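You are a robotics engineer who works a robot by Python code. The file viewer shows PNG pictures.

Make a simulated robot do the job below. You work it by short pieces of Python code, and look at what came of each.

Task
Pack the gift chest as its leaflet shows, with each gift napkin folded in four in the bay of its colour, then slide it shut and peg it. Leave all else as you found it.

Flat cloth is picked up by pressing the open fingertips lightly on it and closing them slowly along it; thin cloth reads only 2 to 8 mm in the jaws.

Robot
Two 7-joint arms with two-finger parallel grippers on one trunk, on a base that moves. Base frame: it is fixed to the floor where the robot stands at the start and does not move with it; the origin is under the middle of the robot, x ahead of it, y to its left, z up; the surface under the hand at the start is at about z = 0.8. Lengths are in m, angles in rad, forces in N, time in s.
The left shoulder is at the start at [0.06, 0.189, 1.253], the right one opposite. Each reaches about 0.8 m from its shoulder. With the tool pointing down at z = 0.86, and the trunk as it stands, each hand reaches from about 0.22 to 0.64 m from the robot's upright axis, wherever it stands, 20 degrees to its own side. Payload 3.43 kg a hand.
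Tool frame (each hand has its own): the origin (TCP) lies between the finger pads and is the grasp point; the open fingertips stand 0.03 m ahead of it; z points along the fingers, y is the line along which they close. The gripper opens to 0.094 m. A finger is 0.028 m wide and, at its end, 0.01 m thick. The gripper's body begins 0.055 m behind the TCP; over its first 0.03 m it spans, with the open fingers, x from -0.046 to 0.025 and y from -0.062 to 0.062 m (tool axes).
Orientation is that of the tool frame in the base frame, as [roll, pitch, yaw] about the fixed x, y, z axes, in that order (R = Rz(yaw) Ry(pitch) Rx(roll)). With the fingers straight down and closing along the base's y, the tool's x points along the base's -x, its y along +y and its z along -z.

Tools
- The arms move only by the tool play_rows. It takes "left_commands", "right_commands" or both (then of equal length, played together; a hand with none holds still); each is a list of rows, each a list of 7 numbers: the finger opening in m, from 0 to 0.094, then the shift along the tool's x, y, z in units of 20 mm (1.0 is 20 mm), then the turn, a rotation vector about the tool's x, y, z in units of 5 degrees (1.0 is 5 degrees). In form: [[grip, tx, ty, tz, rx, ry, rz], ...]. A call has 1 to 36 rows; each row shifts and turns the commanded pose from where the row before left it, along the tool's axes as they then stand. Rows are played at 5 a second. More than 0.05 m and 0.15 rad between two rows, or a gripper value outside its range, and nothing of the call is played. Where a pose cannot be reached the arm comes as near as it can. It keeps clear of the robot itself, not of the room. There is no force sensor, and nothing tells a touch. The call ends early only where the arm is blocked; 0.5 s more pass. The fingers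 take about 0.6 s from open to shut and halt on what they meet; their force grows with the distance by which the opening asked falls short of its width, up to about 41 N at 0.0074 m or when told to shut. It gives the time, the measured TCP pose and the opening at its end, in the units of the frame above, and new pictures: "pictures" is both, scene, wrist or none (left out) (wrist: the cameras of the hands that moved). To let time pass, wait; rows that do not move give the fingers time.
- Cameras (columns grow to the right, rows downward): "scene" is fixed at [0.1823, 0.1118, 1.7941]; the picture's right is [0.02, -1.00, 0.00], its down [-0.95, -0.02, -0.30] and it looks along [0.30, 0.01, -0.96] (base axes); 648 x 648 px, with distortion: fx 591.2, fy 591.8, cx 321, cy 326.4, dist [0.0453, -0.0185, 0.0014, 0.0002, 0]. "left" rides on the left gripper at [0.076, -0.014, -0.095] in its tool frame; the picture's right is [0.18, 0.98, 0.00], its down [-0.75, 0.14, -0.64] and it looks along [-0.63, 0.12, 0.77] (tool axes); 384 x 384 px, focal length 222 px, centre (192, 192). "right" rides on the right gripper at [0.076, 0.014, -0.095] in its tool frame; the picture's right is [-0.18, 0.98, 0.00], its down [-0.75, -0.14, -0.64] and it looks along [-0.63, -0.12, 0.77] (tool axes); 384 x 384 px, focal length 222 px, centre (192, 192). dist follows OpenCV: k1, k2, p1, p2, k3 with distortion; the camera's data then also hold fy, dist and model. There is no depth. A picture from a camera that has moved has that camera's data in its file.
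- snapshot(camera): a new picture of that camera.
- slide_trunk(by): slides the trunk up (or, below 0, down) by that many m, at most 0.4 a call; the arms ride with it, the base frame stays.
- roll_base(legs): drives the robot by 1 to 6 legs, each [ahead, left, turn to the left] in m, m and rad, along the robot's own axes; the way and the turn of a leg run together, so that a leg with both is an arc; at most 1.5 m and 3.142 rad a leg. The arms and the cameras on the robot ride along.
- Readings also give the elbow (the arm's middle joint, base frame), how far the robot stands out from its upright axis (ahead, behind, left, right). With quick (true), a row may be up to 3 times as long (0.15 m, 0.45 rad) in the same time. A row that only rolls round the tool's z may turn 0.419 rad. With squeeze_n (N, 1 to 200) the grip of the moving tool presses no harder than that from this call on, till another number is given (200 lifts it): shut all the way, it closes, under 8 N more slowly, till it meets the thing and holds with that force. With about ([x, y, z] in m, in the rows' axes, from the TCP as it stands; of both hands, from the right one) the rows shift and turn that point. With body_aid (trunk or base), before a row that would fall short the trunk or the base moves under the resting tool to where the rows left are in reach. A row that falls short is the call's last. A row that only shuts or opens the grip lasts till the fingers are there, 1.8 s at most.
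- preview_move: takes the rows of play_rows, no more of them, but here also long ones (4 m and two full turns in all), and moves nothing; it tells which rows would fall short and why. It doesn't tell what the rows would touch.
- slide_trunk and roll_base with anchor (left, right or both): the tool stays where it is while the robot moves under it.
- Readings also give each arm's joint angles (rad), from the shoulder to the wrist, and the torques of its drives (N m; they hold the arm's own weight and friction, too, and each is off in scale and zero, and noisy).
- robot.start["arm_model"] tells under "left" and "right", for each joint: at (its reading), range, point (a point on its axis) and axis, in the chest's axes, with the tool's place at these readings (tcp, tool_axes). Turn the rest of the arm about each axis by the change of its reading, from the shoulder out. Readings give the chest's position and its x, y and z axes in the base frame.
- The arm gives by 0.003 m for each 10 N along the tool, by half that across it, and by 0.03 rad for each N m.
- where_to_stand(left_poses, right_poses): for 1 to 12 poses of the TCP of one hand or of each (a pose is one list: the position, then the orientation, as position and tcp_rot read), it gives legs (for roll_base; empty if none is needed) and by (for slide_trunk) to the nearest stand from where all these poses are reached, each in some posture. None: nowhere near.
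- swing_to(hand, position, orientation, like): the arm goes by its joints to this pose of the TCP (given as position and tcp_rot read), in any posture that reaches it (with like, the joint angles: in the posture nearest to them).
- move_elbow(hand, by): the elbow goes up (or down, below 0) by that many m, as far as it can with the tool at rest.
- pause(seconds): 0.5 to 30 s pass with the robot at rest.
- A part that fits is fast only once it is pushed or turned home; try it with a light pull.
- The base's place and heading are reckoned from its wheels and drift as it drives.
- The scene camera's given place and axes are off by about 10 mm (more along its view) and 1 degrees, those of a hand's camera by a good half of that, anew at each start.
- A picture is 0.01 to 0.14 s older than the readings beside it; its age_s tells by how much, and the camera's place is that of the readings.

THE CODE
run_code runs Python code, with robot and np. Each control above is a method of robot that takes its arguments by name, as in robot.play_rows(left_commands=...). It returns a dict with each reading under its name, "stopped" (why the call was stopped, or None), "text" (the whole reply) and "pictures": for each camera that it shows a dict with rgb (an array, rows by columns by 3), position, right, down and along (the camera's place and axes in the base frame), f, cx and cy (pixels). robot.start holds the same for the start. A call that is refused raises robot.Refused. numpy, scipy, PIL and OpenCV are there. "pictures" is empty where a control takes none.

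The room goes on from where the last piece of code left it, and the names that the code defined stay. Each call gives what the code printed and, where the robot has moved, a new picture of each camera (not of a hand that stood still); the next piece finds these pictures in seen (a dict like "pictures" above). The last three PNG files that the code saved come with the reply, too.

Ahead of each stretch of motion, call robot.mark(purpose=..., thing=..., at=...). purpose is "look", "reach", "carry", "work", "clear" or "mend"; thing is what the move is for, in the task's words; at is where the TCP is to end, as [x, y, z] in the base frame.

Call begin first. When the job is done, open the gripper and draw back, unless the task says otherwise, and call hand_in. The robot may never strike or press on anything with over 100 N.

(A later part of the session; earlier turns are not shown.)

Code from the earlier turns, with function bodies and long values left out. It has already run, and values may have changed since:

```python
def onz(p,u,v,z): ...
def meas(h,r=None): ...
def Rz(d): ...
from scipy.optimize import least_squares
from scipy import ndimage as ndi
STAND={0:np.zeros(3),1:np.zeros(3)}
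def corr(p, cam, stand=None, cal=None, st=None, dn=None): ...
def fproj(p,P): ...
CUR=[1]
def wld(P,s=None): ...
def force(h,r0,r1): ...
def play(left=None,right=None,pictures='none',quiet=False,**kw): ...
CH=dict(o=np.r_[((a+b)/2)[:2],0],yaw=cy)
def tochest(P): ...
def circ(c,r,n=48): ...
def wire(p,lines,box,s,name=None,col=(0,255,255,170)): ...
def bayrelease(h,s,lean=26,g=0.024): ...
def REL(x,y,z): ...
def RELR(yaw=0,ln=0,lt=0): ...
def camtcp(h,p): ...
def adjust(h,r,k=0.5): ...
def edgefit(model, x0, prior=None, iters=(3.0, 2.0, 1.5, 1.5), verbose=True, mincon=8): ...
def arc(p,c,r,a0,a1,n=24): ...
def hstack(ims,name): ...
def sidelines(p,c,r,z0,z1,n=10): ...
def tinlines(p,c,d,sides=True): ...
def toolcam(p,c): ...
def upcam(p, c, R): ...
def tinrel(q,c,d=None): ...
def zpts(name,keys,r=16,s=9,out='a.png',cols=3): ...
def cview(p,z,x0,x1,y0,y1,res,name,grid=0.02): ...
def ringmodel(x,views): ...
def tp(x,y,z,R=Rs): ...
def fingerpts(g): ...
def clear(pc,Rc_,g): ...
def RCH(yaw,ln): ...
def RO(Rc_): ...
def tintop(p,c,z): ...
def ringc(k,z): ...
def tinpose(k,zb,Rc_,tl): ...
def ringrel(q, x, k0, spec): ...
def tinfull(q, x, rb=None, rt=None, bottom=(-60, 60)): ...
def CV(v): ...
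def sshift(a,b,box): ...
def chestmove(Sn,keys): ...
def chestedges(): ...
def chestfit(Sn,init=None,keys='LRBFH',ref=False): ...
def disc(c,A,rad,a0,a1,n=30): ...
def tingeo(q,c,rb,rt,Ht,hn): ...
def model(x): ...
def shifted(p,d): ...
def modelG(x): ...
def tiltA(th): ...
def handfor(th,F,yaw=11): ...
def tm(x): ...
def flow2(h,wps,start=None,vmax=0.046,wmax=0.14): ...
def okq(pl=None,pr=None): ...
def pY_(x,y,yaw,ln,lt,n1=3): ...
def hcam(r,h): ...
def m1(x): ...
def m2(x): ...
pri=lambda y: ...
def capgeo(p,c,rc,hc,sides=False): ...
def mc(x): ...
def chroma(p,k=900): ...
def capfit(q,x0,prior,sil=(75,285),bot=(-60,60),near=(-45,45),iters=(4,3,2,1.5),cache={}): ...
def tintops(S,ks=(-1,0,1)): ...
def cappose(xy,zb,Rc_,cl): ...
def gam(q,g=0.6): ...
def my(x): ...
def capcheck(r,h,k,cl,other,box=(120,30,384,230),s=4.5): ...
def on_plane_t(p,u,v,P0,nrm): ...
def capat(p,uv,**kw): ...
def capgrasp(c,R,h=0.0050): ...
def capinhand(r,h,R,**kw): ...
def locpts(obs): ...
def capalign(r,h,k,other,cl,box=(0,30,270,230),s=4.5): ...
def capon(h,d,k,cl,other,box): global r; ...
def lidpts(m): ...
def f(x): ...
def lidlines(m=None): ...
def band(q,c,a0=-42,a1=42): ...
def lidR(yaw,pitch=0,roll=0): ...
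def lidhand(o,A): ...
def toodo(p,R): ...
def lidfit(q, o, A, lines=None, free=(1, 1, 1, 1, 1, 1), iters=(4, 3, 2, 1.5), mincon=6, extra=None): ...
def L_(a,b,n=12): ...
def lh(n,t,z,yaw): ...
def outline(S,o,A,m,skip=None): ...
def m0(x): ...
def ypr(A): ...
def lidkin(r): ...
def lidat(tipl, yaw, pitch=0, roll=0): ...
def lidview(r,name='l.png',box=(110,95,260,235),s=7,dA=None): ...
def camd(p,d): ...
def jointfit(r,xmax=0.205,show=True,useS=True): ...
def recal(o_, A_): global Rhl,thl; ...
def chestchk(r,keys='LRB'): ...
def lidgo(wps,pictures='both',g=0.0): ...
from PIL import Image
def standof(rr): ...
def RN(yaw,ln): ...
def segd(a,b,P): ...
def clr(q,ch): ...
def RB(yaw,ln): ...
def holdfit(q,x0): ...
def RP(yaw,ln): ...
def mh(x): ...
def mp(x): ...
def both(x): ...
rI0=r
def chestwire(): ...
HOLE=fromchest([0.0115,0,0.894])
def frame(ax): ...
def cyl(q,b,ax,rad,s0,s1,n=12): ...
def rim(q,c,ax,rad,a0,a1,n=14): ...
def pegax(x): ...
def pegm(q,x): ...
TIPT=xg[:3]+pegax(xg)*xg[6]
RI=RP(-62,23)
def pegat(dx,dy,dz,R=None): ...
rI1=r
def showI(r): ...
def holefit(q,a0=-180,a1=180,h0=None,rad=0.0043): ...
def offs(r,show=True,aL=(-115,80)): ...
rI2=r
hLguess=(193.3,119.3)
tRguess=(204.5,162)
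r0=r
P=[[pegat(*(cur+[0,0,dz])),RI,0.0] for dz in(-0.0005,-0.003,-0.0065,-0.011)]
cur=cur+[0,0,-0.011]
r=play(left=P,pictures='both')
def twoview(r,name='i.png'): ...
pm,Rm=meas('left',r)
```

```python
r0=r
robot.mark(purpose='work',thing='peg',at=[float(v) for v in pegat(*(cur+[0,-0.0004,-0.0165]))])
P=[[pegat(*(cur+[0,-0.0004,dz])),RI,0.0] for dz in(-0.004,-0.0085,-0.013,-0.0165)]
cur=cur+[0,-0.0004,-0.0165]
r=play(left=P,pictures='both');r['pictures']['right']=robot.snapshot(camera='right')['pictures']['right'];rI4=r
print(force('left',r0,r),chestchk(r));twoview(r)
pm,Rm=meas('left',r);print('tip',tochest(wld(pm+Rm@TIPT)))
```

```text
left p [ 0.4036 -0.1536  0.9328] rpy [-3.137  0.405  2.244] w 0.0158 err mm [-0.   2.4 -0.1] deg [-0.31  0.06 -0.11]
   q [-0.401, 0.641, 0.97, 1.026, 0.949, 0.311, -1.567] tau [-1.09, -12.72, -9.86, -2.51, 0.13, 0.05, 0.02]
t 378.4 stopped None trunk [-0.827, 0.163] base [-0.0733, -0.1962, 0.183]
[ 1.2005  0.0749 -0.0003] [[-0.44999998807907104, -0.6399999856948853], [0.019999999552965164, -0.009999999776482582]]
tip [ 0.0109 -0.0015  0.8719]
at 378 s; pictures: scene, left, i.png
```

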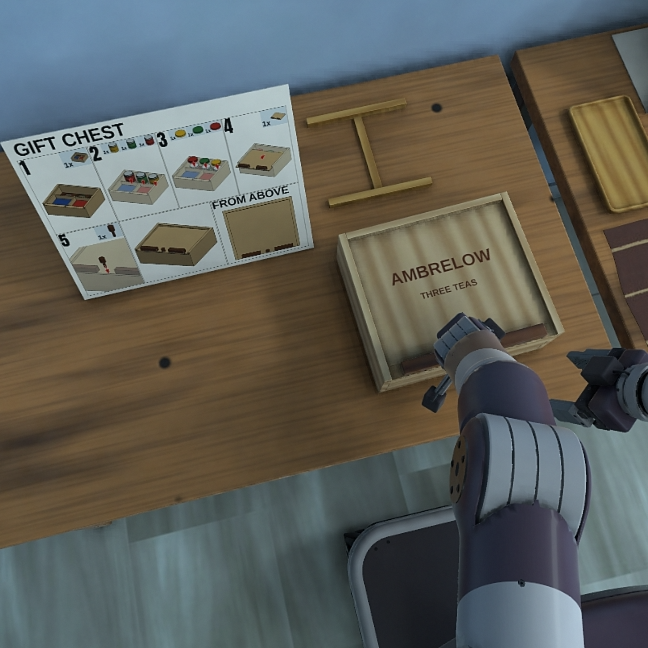

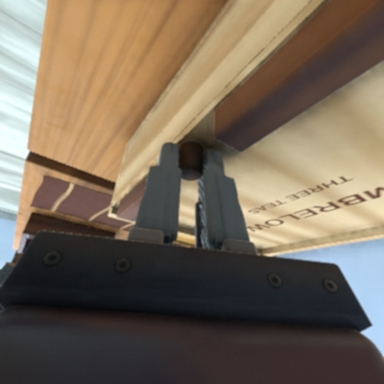

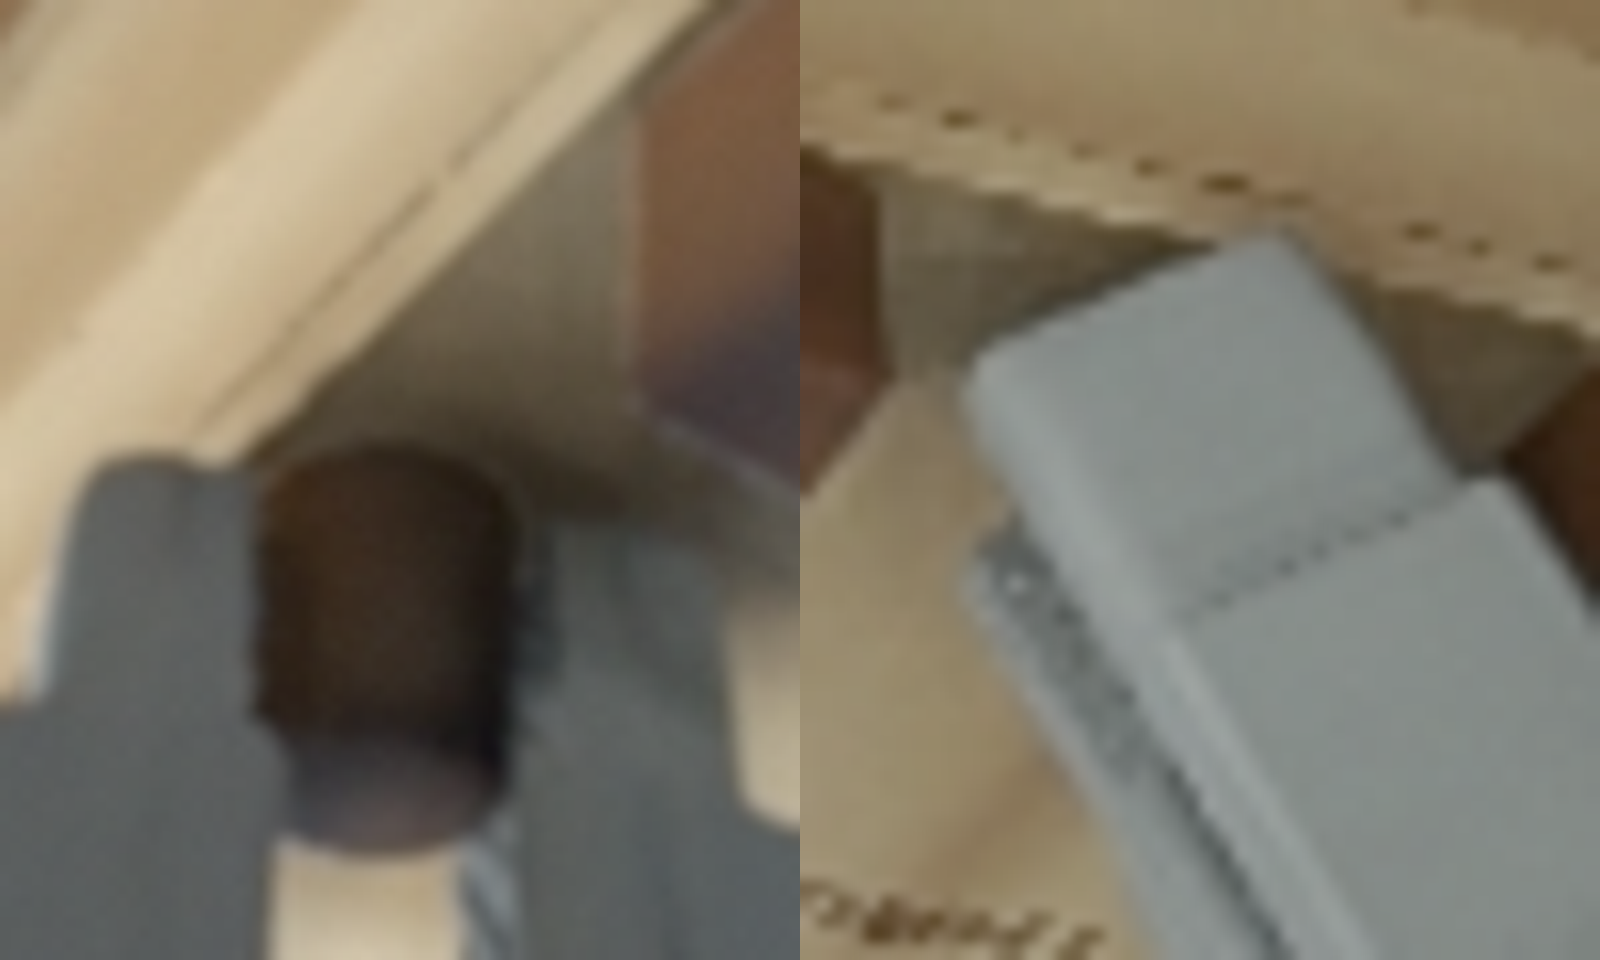

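```python
r0=r;seat=cur.copy()
robot.mark(purpose='work',thing='peg',at=[float(v) for v in pegat(*(seat+[0,0,-0.002]))])
P=[[pegat(*(seat+[0,0,dz])),RI,0.0] for dz in(-0.003,-0.0065,-0.010)]
r=play(left=P,pictures='both');r['pictures']['right']=robot.snapshot(camera='right')['pictures']['right'];rI5=r
print(force('left',r0,r),chestchk(r));twoview(r)
pm,Rm=meas('left',r);print('tip',tochest(wld(pm+Rm@TIPT)))
print('finger shift px',sshift(rI4['pictures']['right'],r['pictures']['right'],(186,158,222,190)),'chest shift px',sshift(rI4['pictures']['right'],r['pictures']['right'],(100,125,180,175)))
```

```text
left p [ 0.4024 -0.1529  0.9289] rpy [3.139 0.41  2.245] w 0.016 err mm [-1.2  3.1  6. ] deg [-0.3  -0.41  0.11]
   q [-0.401, 0.653, 0.979, 1.004, 0.962, 0.309, -1.58] tau [-0.36, -6.31, -4.47, -0.02, -0.07, -0.39, -0.05]
t 379.3 stopped None trunk [-0.827, 0.163] base [-0.0734, -0.1962, 0.183]
[-2.4827  0.2077 15.4488] [[-0.4300000071525574, -0.6100000143051147], [-0.009999999776482582, -0.07000000029802322]]
tip [ 0.0104 -0.0006  0.868 ]
finger shift px [-1.1087 -1.4393] chest shift px [-0.2462  0.1549]
at 379 s; pictures: scene, i.png
```

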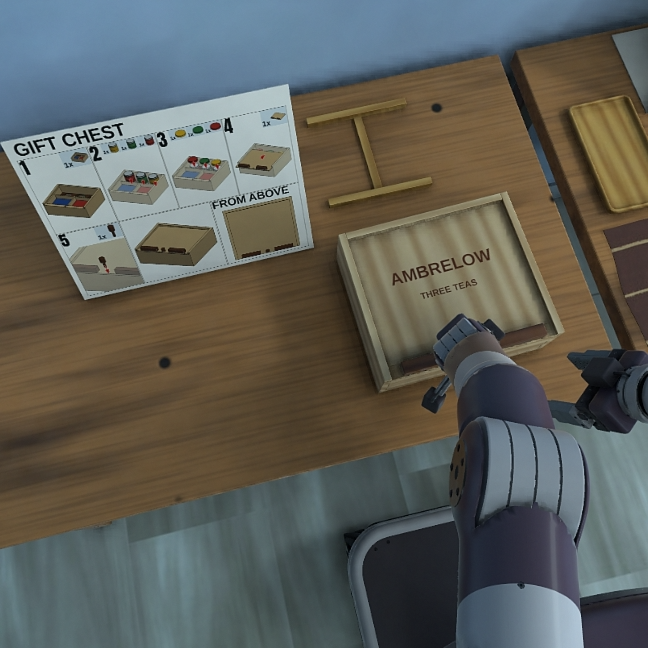

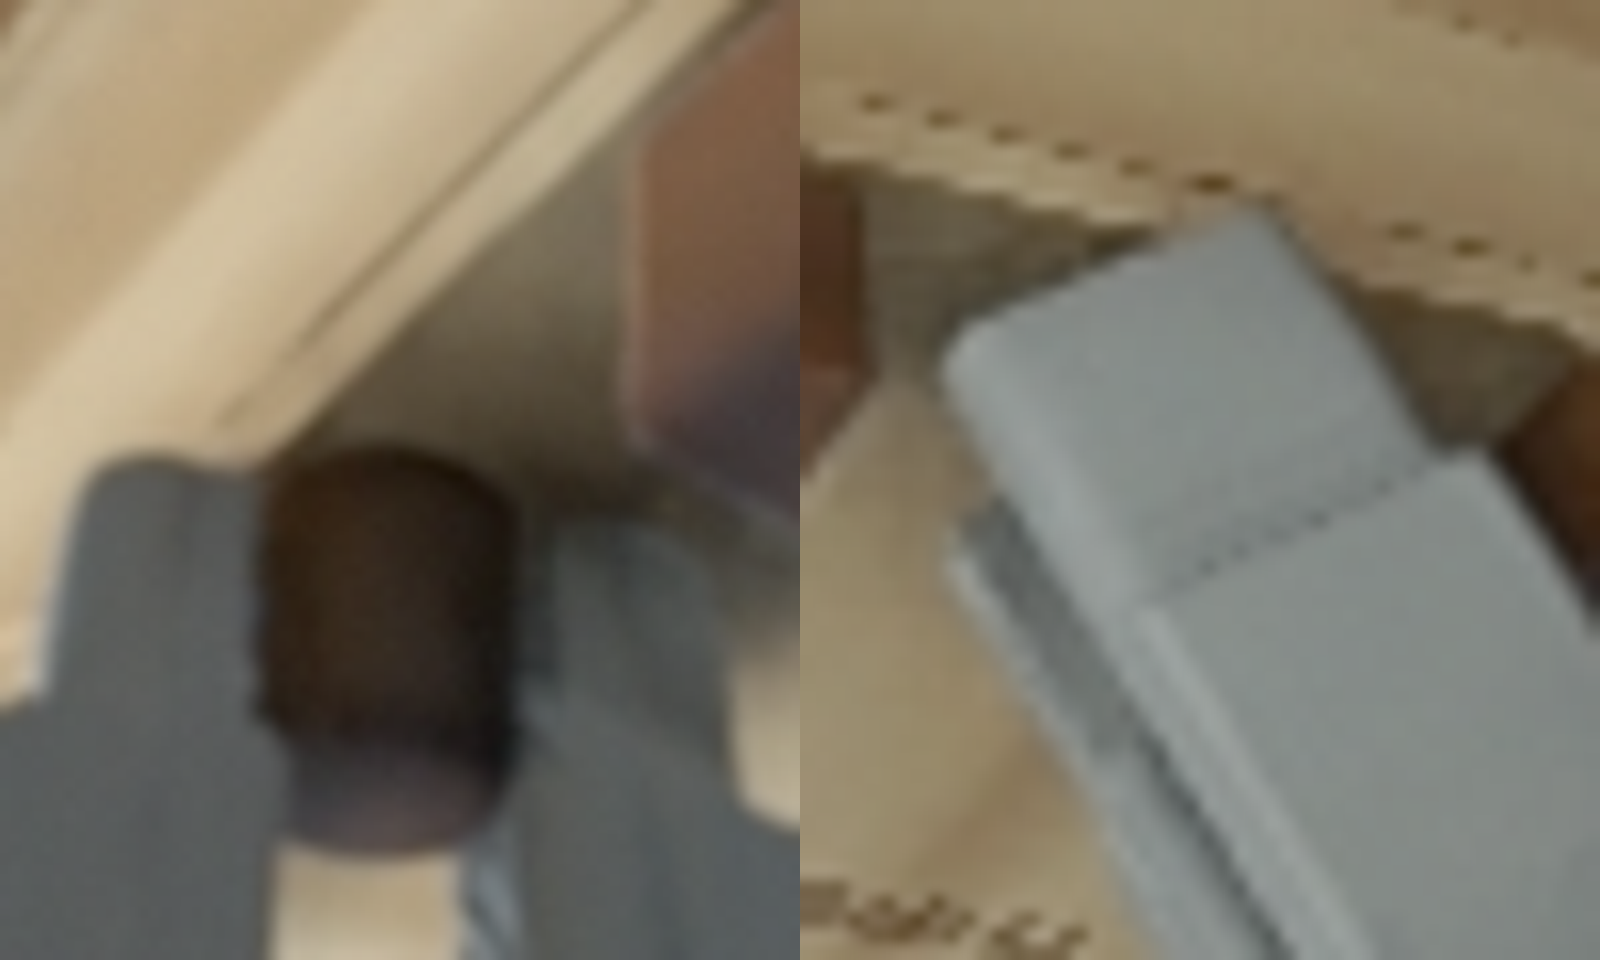

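```python
P=[[pegat(*(seat+[0,0,-0.014])),RI,0.0]]
r=play(left=P,pictures='wrist');r['pictures']['right']=robot.snapshot(camera='right')['pictures']['right'];rI6=r
print(force('left',rI4,r))
def sh2(a,b): 
    print('finger px',sshift(a['pictures']['right'],b['pictures']['right'],(186,158,222,190)).round(2),'handle px',sshift(a['pictures']['right'],b['pictures']['right'],(150,140,187,175)).round(2),'chest front px',sshift(a['pictures']['right'],b['pictures']['right'],(70,58,130,125)).round(2),'handle in L px',sshift(a['pictures']['left'],b['pictures']['left'],(205,95,250,155)).round(2),'peg in L',sshift(a['pictures']['left'],b['pictures']['left'],(182,165,200,184)).round(2))
sh2(rI5,rI6)
robot.mark(purpose='work',thing='peg',at=[float(v) for v in pegat(*(seat+[0,0,0.002]))])
P=[[pegat(*(seat+[0,0,dz])),RI,0.0] for dz in(-0.006,-0.001,0.002)]
r=play(left=P,pictures='both');r['pictures']['right']=robot.snapshot(camera='right')['pictures']['right'];rI7=r
print(force('left',rI4,r),chestchk(r));sh2(rI6,rI7);sh2(rI4,rI7);twoview(r)
```

```text
left p [ 0.4024 -0.1525  0.9291] rpy [3.139 0.412 2.244] w 0.0161 err mm [-1.2  3.5 10.2] deg [-0.39 -0.48  0.05]
   q [-0.4, 0.654, 0.983, 0.997, 0.965, 0.311, -1.583] tau [-0.33, -3.53, -2.54, 1.12, -0.26, -0.64, -0.04]
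t 379.8 stopped None trunk [-0.827, 0.163] base [-0.0734, -0.1962, 0.183]
[-3.6393  0.2647 22.0519]
finger px [-0.54 -0.31] handle px [-0.59  0.2 ] chest front px [-0.07  0.42] handle in L px [0.03 0.59] peg in L [-0.16  0.23]
left p [ 0.4041 -0.1539  0.9338] rpy [-3.139  0.403  2.245] w 0.0162 err mm [ 0.5  2.1 -1.1] deg [-0.16  0.05 -0.  ]
   q [-0.4, 0.641, 0.963, 1.028, 0.937, 0.316, -1.555] tau [-0.54, -13.36, -9.69, -2.98, 0.24, -0.19, -0.06]
t 380.8 stopped None trunk [-0.827, 0.163] base [-0.0733, -0.1962, 0.183]
[-1.1573 -0.2927 -0.1371] [[-0.4399999976158142, -0.6600000262260437], [0.019999999552965164, 0.0]]
finger px [1.14 3.76] handle px [ 1.01 -0.27] chest front px [ 0.5  -0.64] handle in L px [-2.62 -6.72] peg in L [0.35 0.05]
finger px [-0.58  1.93] handle px [-0.24 -0.03] chest front px [-0.06  0.07] handle in L px [-1.15 -4.  ] peg in L [0.31 1.09]
at 381 s; pictures: scene, left, i.png
```

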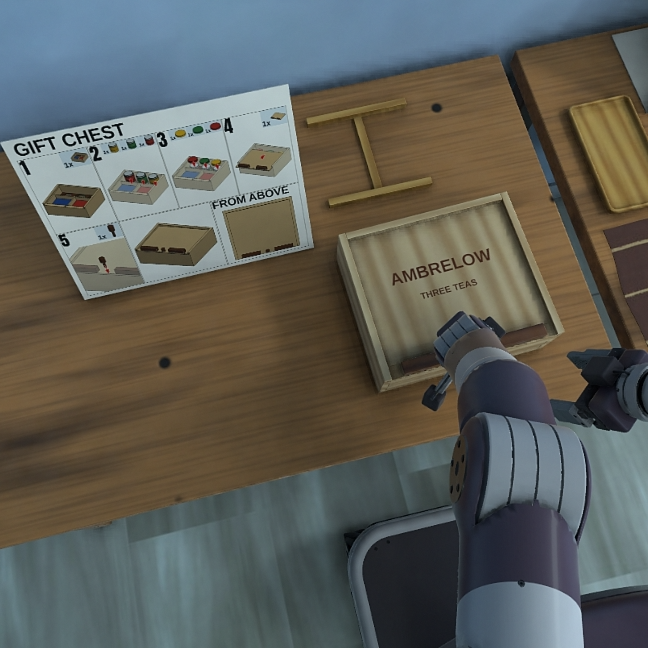

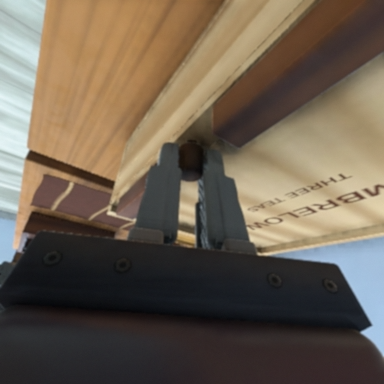

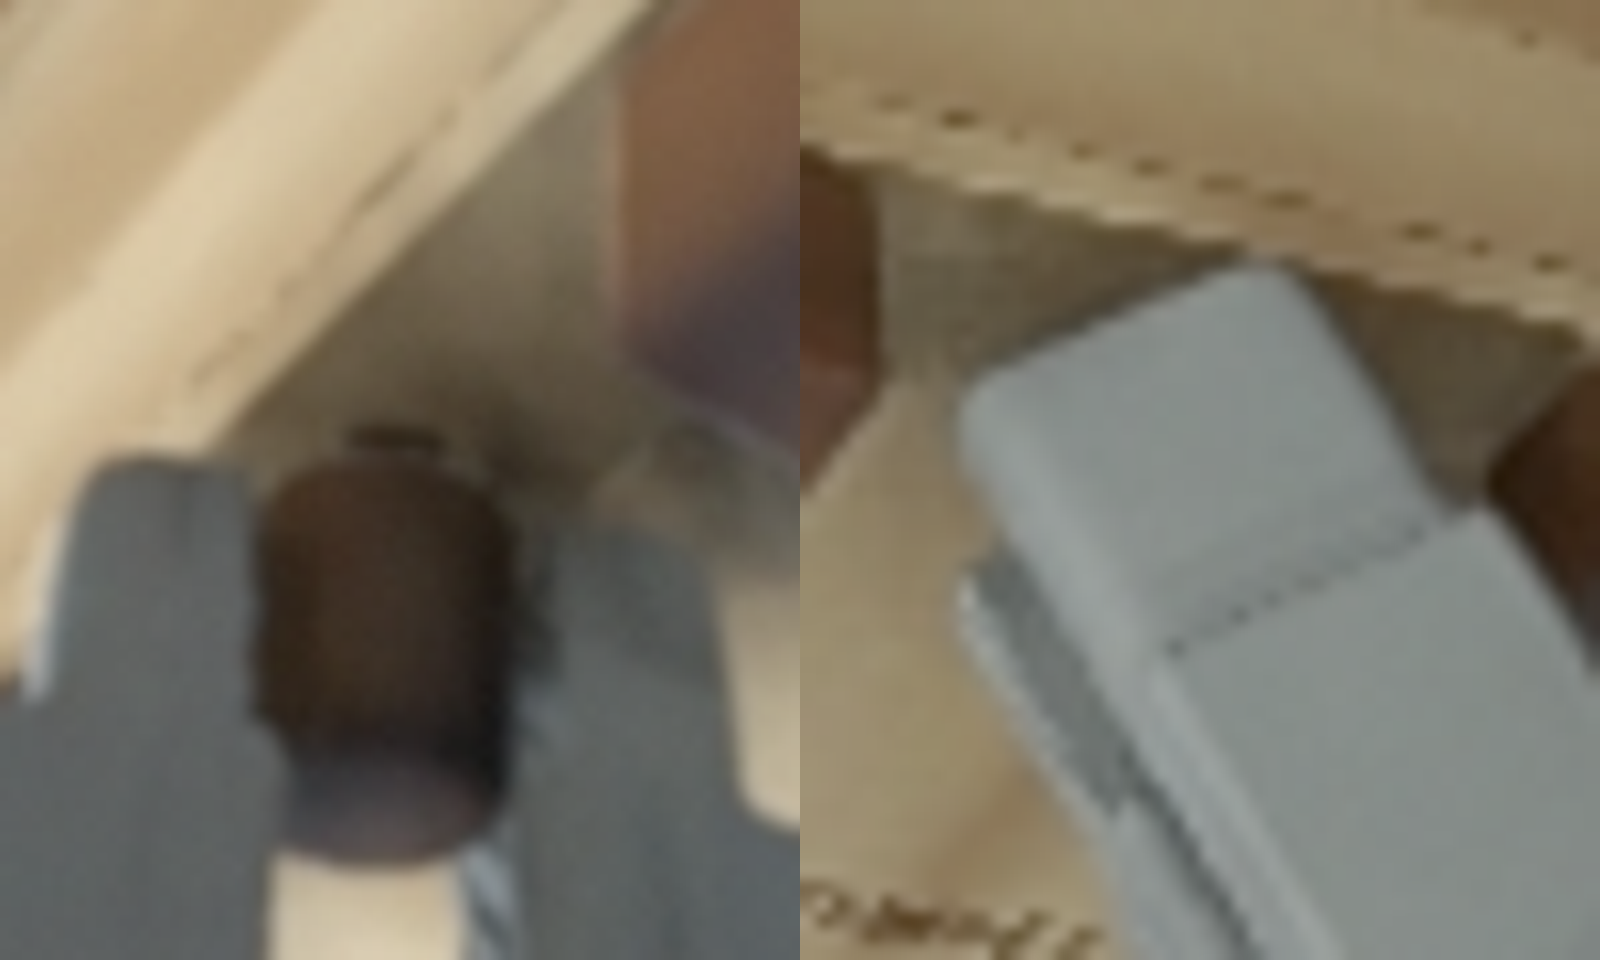

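```python
top_=seat+[0,0,0.029]
robot.mark(purpose='mend',thing='peg',at=[float(v) for v in pegat(*top_)])
P=[[pegat(*(seat+[0,0,dz])),RI,0.0] for dz in(0.009,0.020,0.029)]
r=play(left=P,pictures='wrist');r['pictures']['right']=robot.snapshot(camera='right')['pictures']['right'];rI8=r
print(force('left',rI4,r),chestchk(r) if 'scene' in r['pictures'] else '')
T=gam(toolcam(r['pictures']['left'],'L'),0.8)
print('peg shift in hand px',sshift(rI2['pictures']['left'],r['pictures']['left'],(182,165,200,184)),sshift(rI2['pictures']['left'],r['pictures']['left'],(182,134,202,150)))
hLguess=(193.3,118.5);tRguess=(204.5,163)
dc=offs(r,aL=(-95,95))
```

```text
left p [ 0.4033 -0.1515  0.9605] rpy [-3.139  0.403  2.245] w 0.0162 err mm [-0.3  4.5 -1.4] deg [-0.16  0.05 -0.  ]
   q [-0.398, 0.567, 0.932, 1.11, 0.885, 0.33, -1.501] tau [-0.36, -12.84, -9.84, -2.79, 0.19, -0.04, -0.02]
t 381.7 stopped None trunk [-0.827, 0.163] base [-0.0733, -0.1962, 0.183]
[-0.575  -0.4878 -0.2228] 
peg shift in hand px [0.1268 1.0576] [-0.3205  0.8828]
hole px [193.72 116.29] [204.32 159.83] r 0.0043 0.0043 tip px [193.63 121.07] [205.3  163.56] tip - hole (chest axes, mm) [-0.16  0.81  5.52] resid [ 0.01  0.04  0.04 -0.1 ]
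at 382 s; pictures: scene, left, i.png
```

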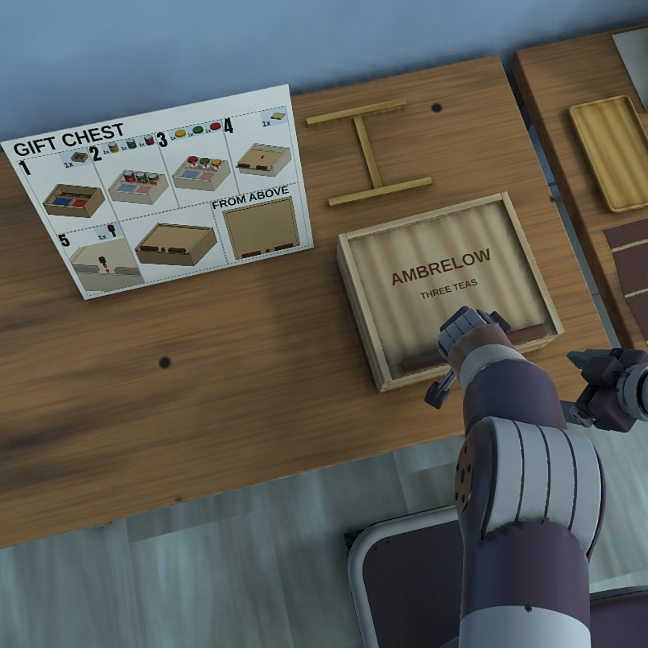

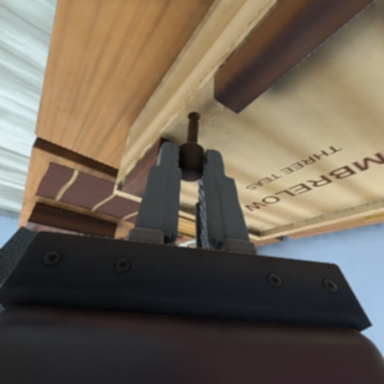

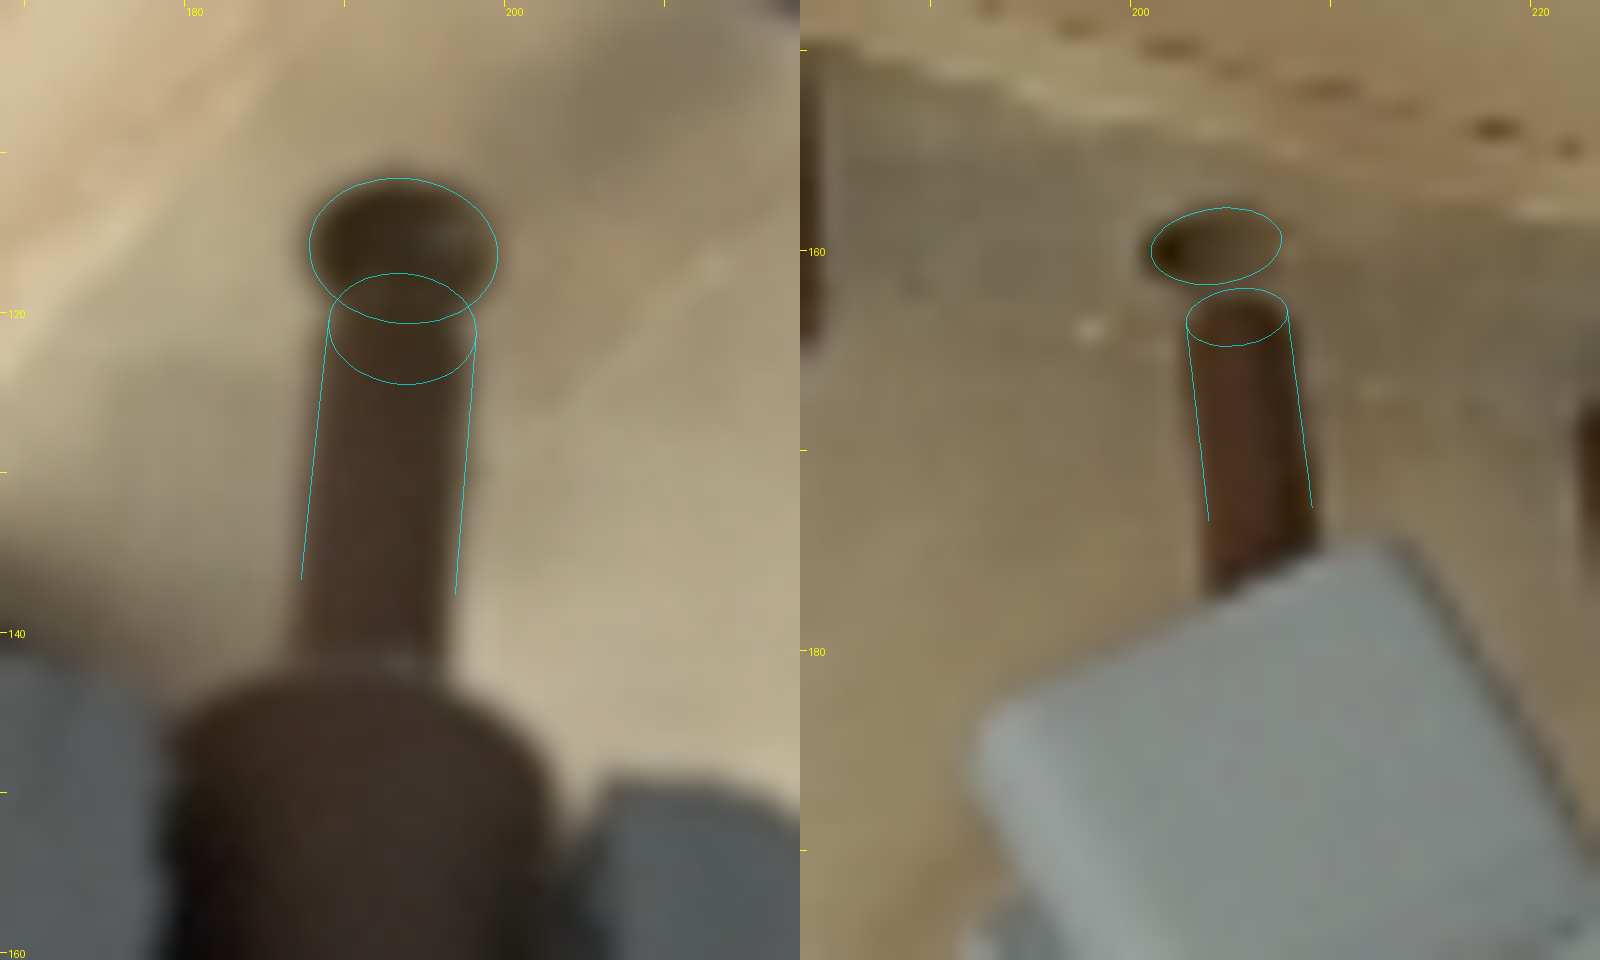

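```python
import cv2
def track(a,b,box,guess):
    x0,y0,x1,y1=box;A=cv2.GaussianBlur(a['rgb'].astype(np.float32),(0,0),0.7);B=cv2.GaussianBlur(b['rgb'].astype(np.float32),(0,0),0.7)
    yy,xx=np.mgrid[y0:y1,x0:x1].astype(np.float32);Tm=A[y0:y1,x0:x1]
    def f(s):
        V=np.stack([ndi.map_coordinates(B[...,c],[yy+s[1],xx+s[0]],order=1) for c in range(3)],-1);return (V*s[2]+s[3]-Tm).ravel()
    s=least_squares(f,np.r_[guess,1,0],loss='soft_l1',f_scale=6,diff_step=None,x_scale=[1,1,.05,5]);return s.x[:2]
M=Image.new('RGB',(1600,1200))
for j,rr in enumerate([rI8,rI4,rI6,rI7]):
    M.paste(wire(gam(rr['pictures']['left'],0.7),[],(170,85,250,205),5),(400*j,0))
    M.paste(wire(gam(rr['pictures']['right'],0.7),[],(178,140,228,215),8),(400*j,600))
M.save('m.png')
```

```text
at 382 s; pictures: m.png
```

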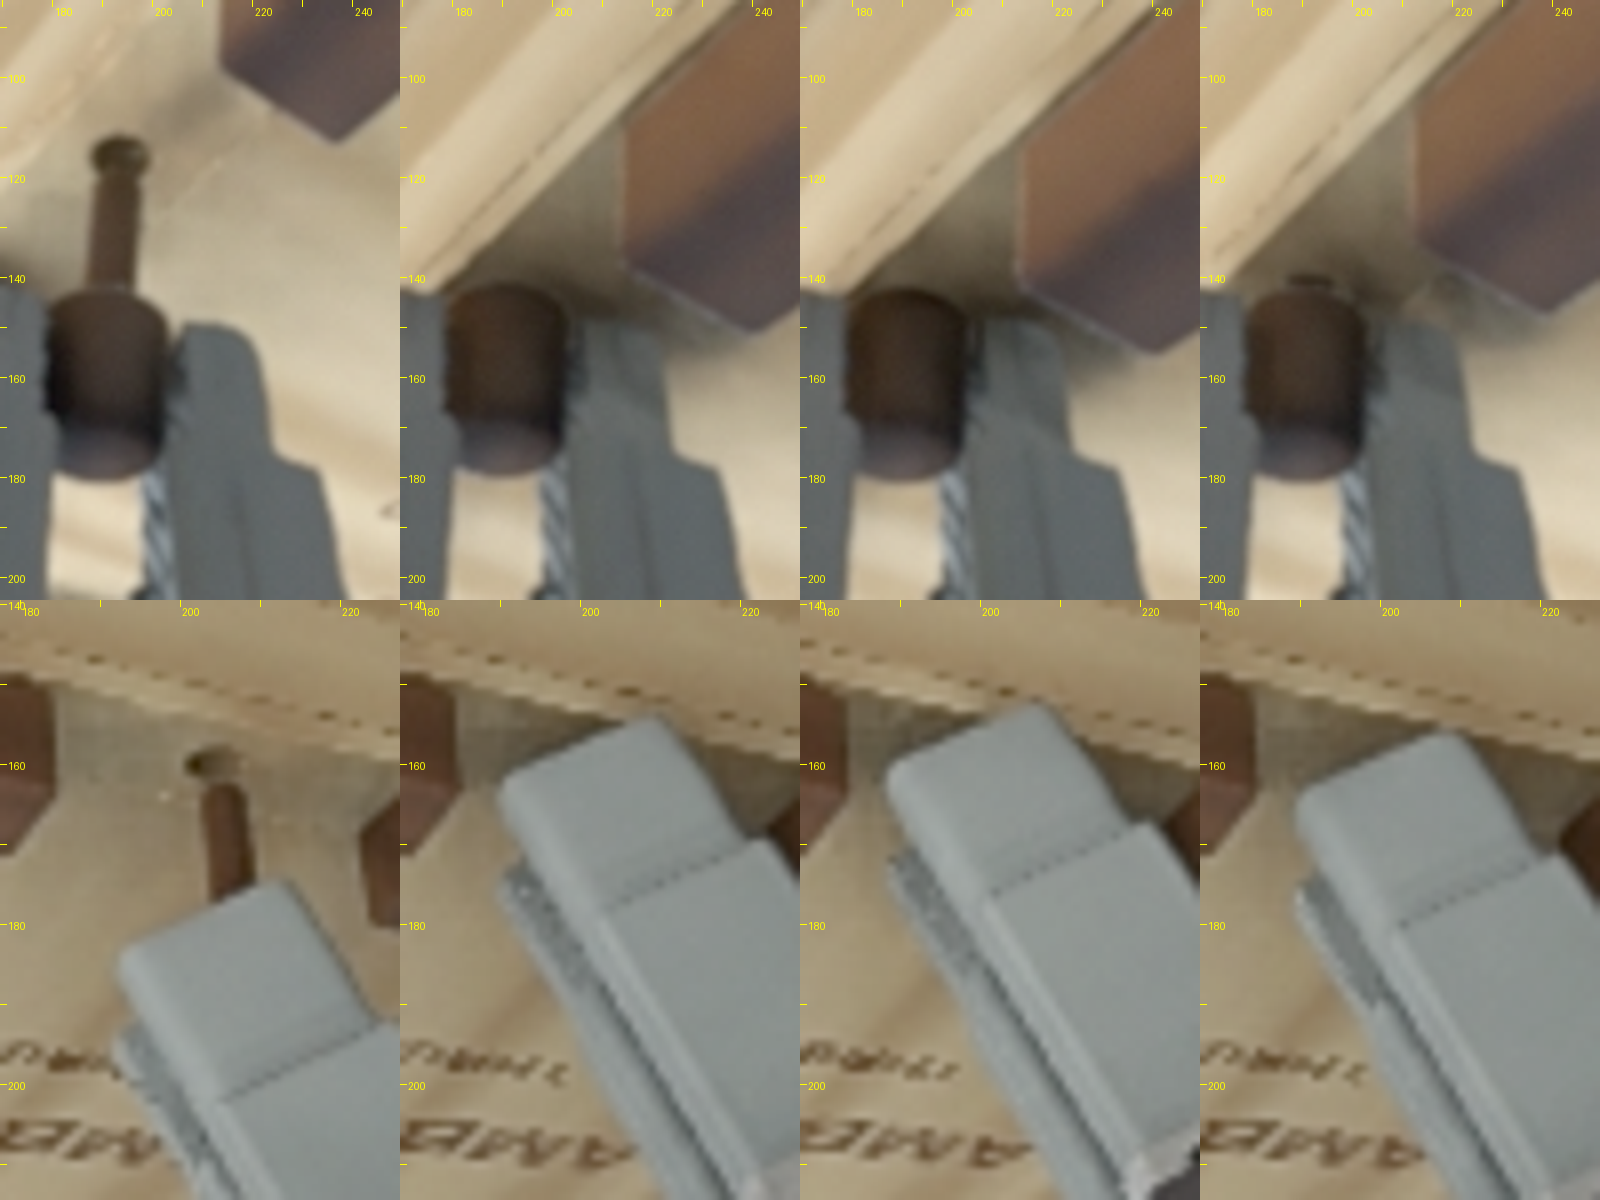

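```python
qR=corr(rI8['pictures']['right'],'R',CUR[0]);qL=corr(rI8['pictures']['left'],'L',CUR[0])
pm,Rm=meas('left',rI8);Aw=Rz(np.degrees(STAND[CUR[0]][2]))
F0=wld(pm+Rm@np.array([0.0,-0.018,0.028]));uF=fproj(qR,F0)[0];print(uF)
Hc=onz(qL,236.5,113.3,0.894+0.019);uH=fproj(qL,Hc)[0];print(tochest(Hc))
for nm,rr,gF,gH in[('I1',rI1,(0,0),(-3,1)),('I2',rI2,(-0.3,-2),(0,4)),('I4',rI4,(-3,-20),(3.5,38)),('I6',rI6,(-5,-22),(4,42)),('I7',rI7,(-3.5,-18),(2.5,34))]:
    sF=track(rI8['pictures']['right'],rr['pictures']['right'],(194,178,214,188),gF)
    sh_=track(rI8['pictures']['right'],rr['pictures']['right'],(170,146,187,174),(0,0))
    sH=track(rI8['pictures']['left'],rr['pictures']['left'],(231,107,243,117),gH)
    p2,R2=meas('left',rr);dR=Aw@R2@Rm.T@Aw.T
    def f(d):
        # hand moves by d at the finger and turns by dR
        Hh=dR.T@(Hc-F0-d)+F0
        return np.r_[fproj(qR,F0+d)[0]-uF-(sF-sh_),fproj(qL,Hh)[0]-uH-sH]
    s=least_squares(f,np.zeros(3),x_scale=0.001)
    print(nm,sF.round(2),sh_.round(2),sH.round(2),'hand rel. lid mm',(Rz(np.degrees(CH['yaw'])).T@s.x*1000).round(2),s.fun.round(2),'kin dz',round((p2[2]-pm[2])*1000,1))
```

```text
[203.7696 179.4133]
[0.0192 0.0324 0.913 ]
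I1 [0.03 0.89] [-0.01  0.2 ] [-3.88  1.03] hand rel. lid mm [ 1.86  1.4  -0.78] [ 0.21 -0.31 -0.06 -0.18] kin dz -0.4
I2 [-0.28 -2.01] [-0.05  0.27] [0.01 5.08] hand rel. lid mm [-0.16  0.33 -3.55] [ 0.25 -0.4  -0.07 -0.22] kin dz -1.9
I4 [ -2.69 -21.46] [0.21 0.08] [ 3.68 38.62] hand rel. lid mm [ -0.77  -1.21 -29.07] [-0.05  0.13  0.03  0.06] kin dz -27.7
I6 [ -4.09 -23.19] [-0.65  0.28] [ 4.26 42.75] hand rel. lid mm [ -0.61  -1.56 -31.94] [-0.04  0.12  0.03  0.05] kin dz -31.4
I7 [ -3.64 -19.28] [0.04 0.02] [ 1.4  34.56] hand rel. lid mm [  1.1   -1.34 -27.4 ] [ 0.05 -0.13 -0.03 -0.06] kin dz -26.7
at 382 s; pictures: none, as the robot has not moved
```

```python
seat2=seat+[0.0005,0,-0.0035]
robot.mark(purpose='mend',thing='peg',at=[float(v) for v in pegat(*seat2)])
P=[[pegat(*(seat2+[0,0,dz])),RI,0.0] for dz in(0.0285,0.024,0.019,0.012,0.005,0.0)]
r=play(left=P,pictures='wrist');r['pictures']['right']=robot.snapshot(camera='right')['pictures']['right'];rJ1=r
print(force('left',rI8,r));sh2(rI6,rJ1);twoview(r)
```

```text
left p [ 0.4034 -0.152   0.9286] rpy [-3.139  0.403  2.245] w 0.0162 err mm [-0.7  3.9 -0.8] deg [-0.16  0.05 -0.  ]
   q [-0.398, 0.644, 0.984, 1.005, 0.944, 0.314, -1.564] tau [-0.89, -12.24, -9.65, -2.95, 0.11, -0.16, 0.01]
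t 383.3 stopped None trunk [-0.827, 0.163] base [-0.0733, -0.1962, 0.183]
[-1.1889  1.4599  2.5332]
finger px [1.86 0.27] handle px [ 1.01 -0.28] chest front px [ 0.53 -0.73] handle in L px [-2.05  0.23] peg in L [ 0.35 -0.04]
at 383 s; pictures: scene, left, i.png
```

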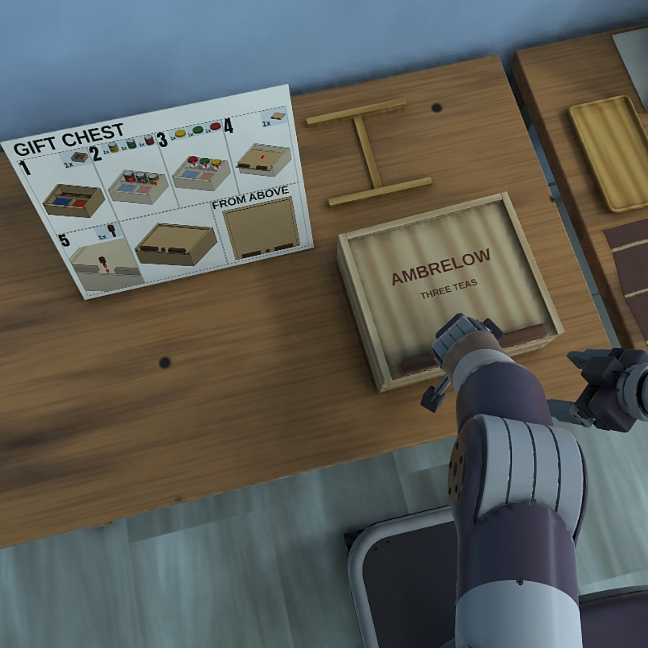

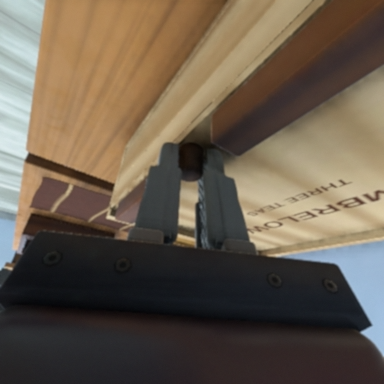

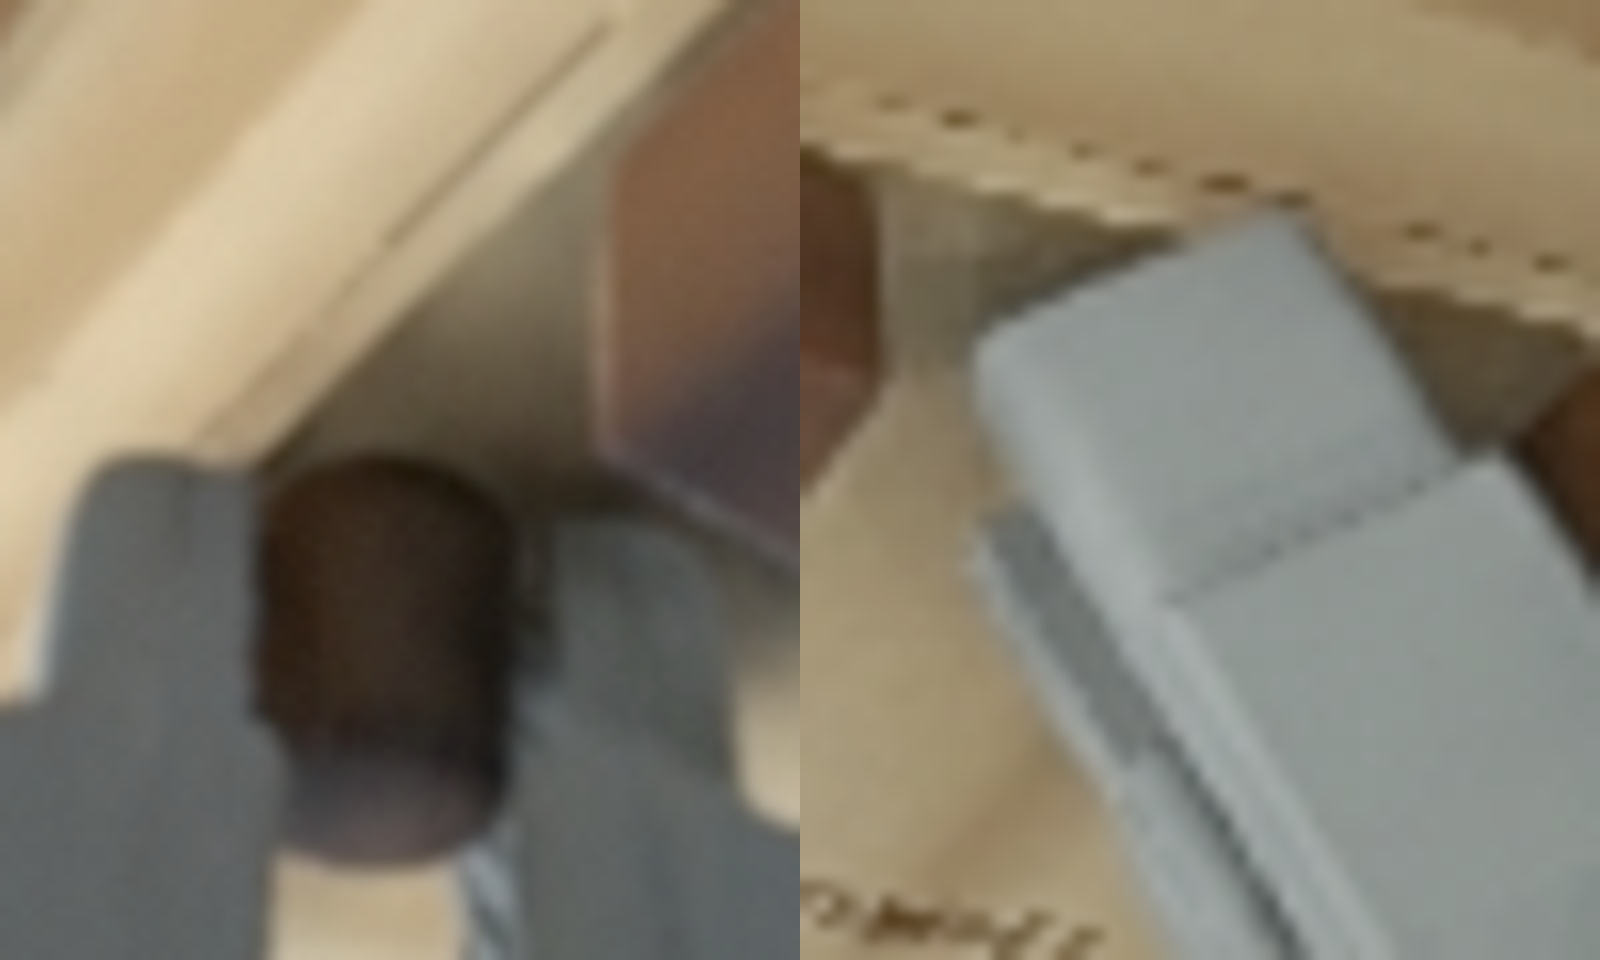

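```python
seat3=seat2+[-0.0002,0,0.003]
robot.mark(purpose='mend',thing='peg',at=[float(v) for v in pegat(*seat3)])
r=play(left=[[pegat(*seat2),RI,0.024],[pegat(*seat3),RI,0.024]],pictures='wrist');r['pictures']['right']=robot.snapshot(camera='right')['pictures']['right'];rJ2=r
sh2(rJ1,rJ2);twoview(r)
print('peg top in L',track(rJ1['pictures']['left'],r['pictures']['left'],(184,163,198,184),(0,-3)),'handle',track(rJ1['pictures']['left'],r['pictures']['left'],(233,148,245,160),(0,-3)))
```

```text
left p [ 0.4035 -0.1514  0.9324] rpy [-3.139  0.403  2.245] w 0.024 err mm [-0.4  4.6 -0. ] deg [-0.16  0.05 -0.  ]
   q [-0.398, 0.639, 0.981, 1.014, 0.939, 0.316, -1.559] tau [-0.78, -13.55, -9.49, -2.45, 0.15, -0.1, 0.01]
t 384.3 stopped None trunk [-0.827, 0.163] base [-0.0733, -0.1962, 0.183]
finger px [ 0.2  -0.53] handle px [0.03 0.05] chest front px [-0.04 -0.06] handle in L px [-0.94 -2.37] peg in L [-1.53 -2.52]
peg top in L [-0.0192 -2.9275] handle [ 0.5129 -2.3975]
at 384 s; pictures: scene, left, i.png
```

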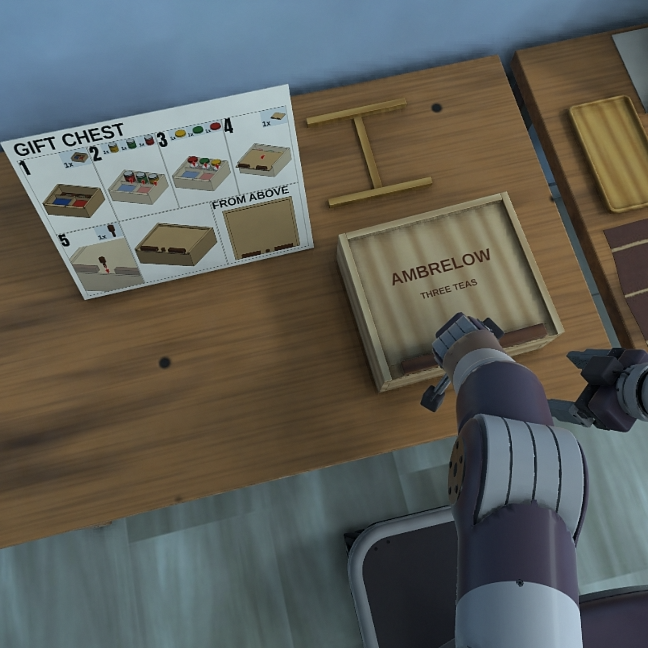

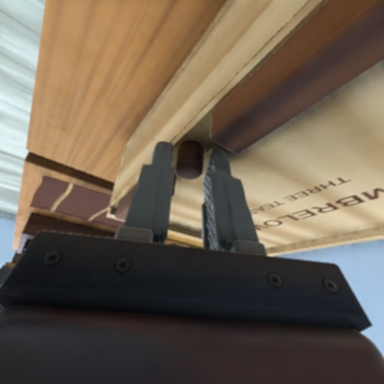

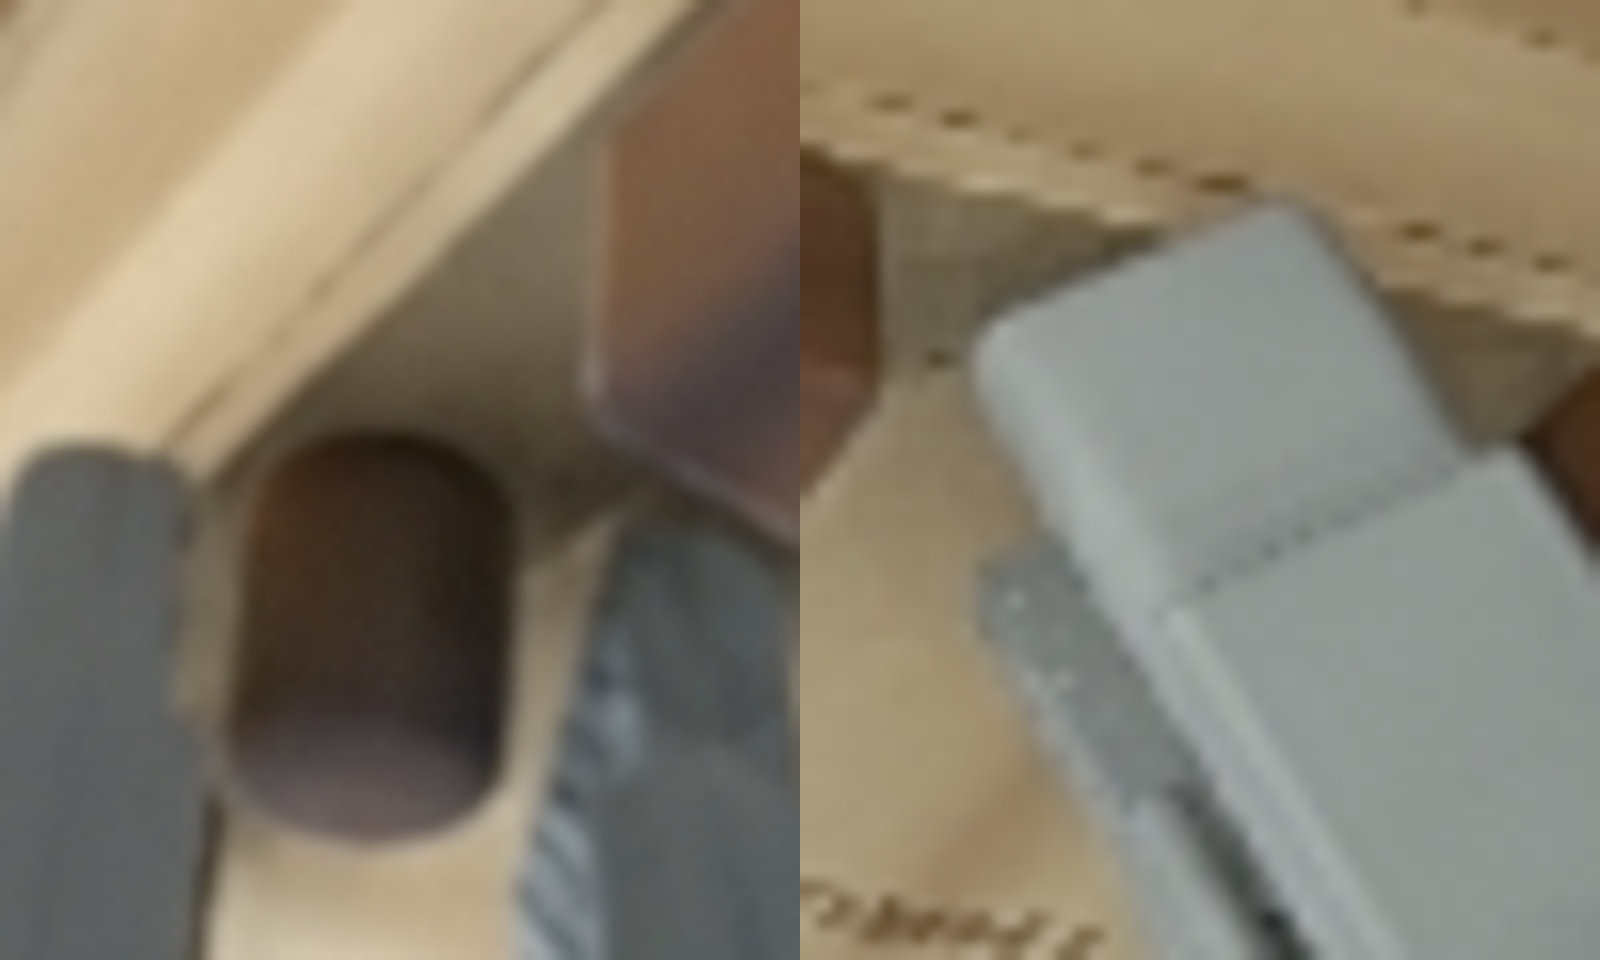

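```python
seat3=seat3+[-0.0004,-0.0002,0.0008]
robot.mark(purpose='work',thing='peg',at=[float(v) for v in pegat(*seat3)])
r=play(left=[[pegat(*seat3),RI,0.020],[pegat(*seat3),RI,0.0]],pictures='wrist',quiet=True);r['pictures']['right']=robot.snapshot(camera='right')['pictures']['right'];rJ3=r
print(r['left_width'],r['left_position'])
P=[[pegat(*(seat3+[0,0,dz])),RI,0.0] for dz in(-0.005,-0.011,-0.016)]
r=play(left=P,pictures='both');r['pictures']['right']=robot.snapshot(camera='right')['pictures']['right'];rJ4=r
print(force('left',rJ3,r),chestchk(r));sh2(rJ3,rJ4);twoview(r)
```

```text
0.016 [0.4026, -0.152, 0.9335]
left p [ 0.4032 -0.1519  0.9293] rpy [3.14  0.415 2.243] w 0.0161 err mm [-0.4  4.3 12.1] deg [-0.56 -0.55 -0.03]
   q [-0.396, 0.653, 0.991, 0.983, 0.953, 0.316, -1.573] tau [-0.66, -0.83, -1.32, 2.04, -0.46, -0.67, -0.02]
t 386.1 stopped None trunk [-0.827, 0.163] base [-0.0734, -0.1962, 0.183]
[-2.8476  0.5095 26.2866] [[-0.4099999964237213, -0.6399999856948853], [-0.019999999552965164, -0.07999999821186066]]
finger px [-1.94 -1.65] handle px [-1.36  0.39] chest front px [-0.54  0.68] handle in L px [0.35 3.22] peg in L [-0.32  2.03]
at 386 s; pictures: scene, left, i.png
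```

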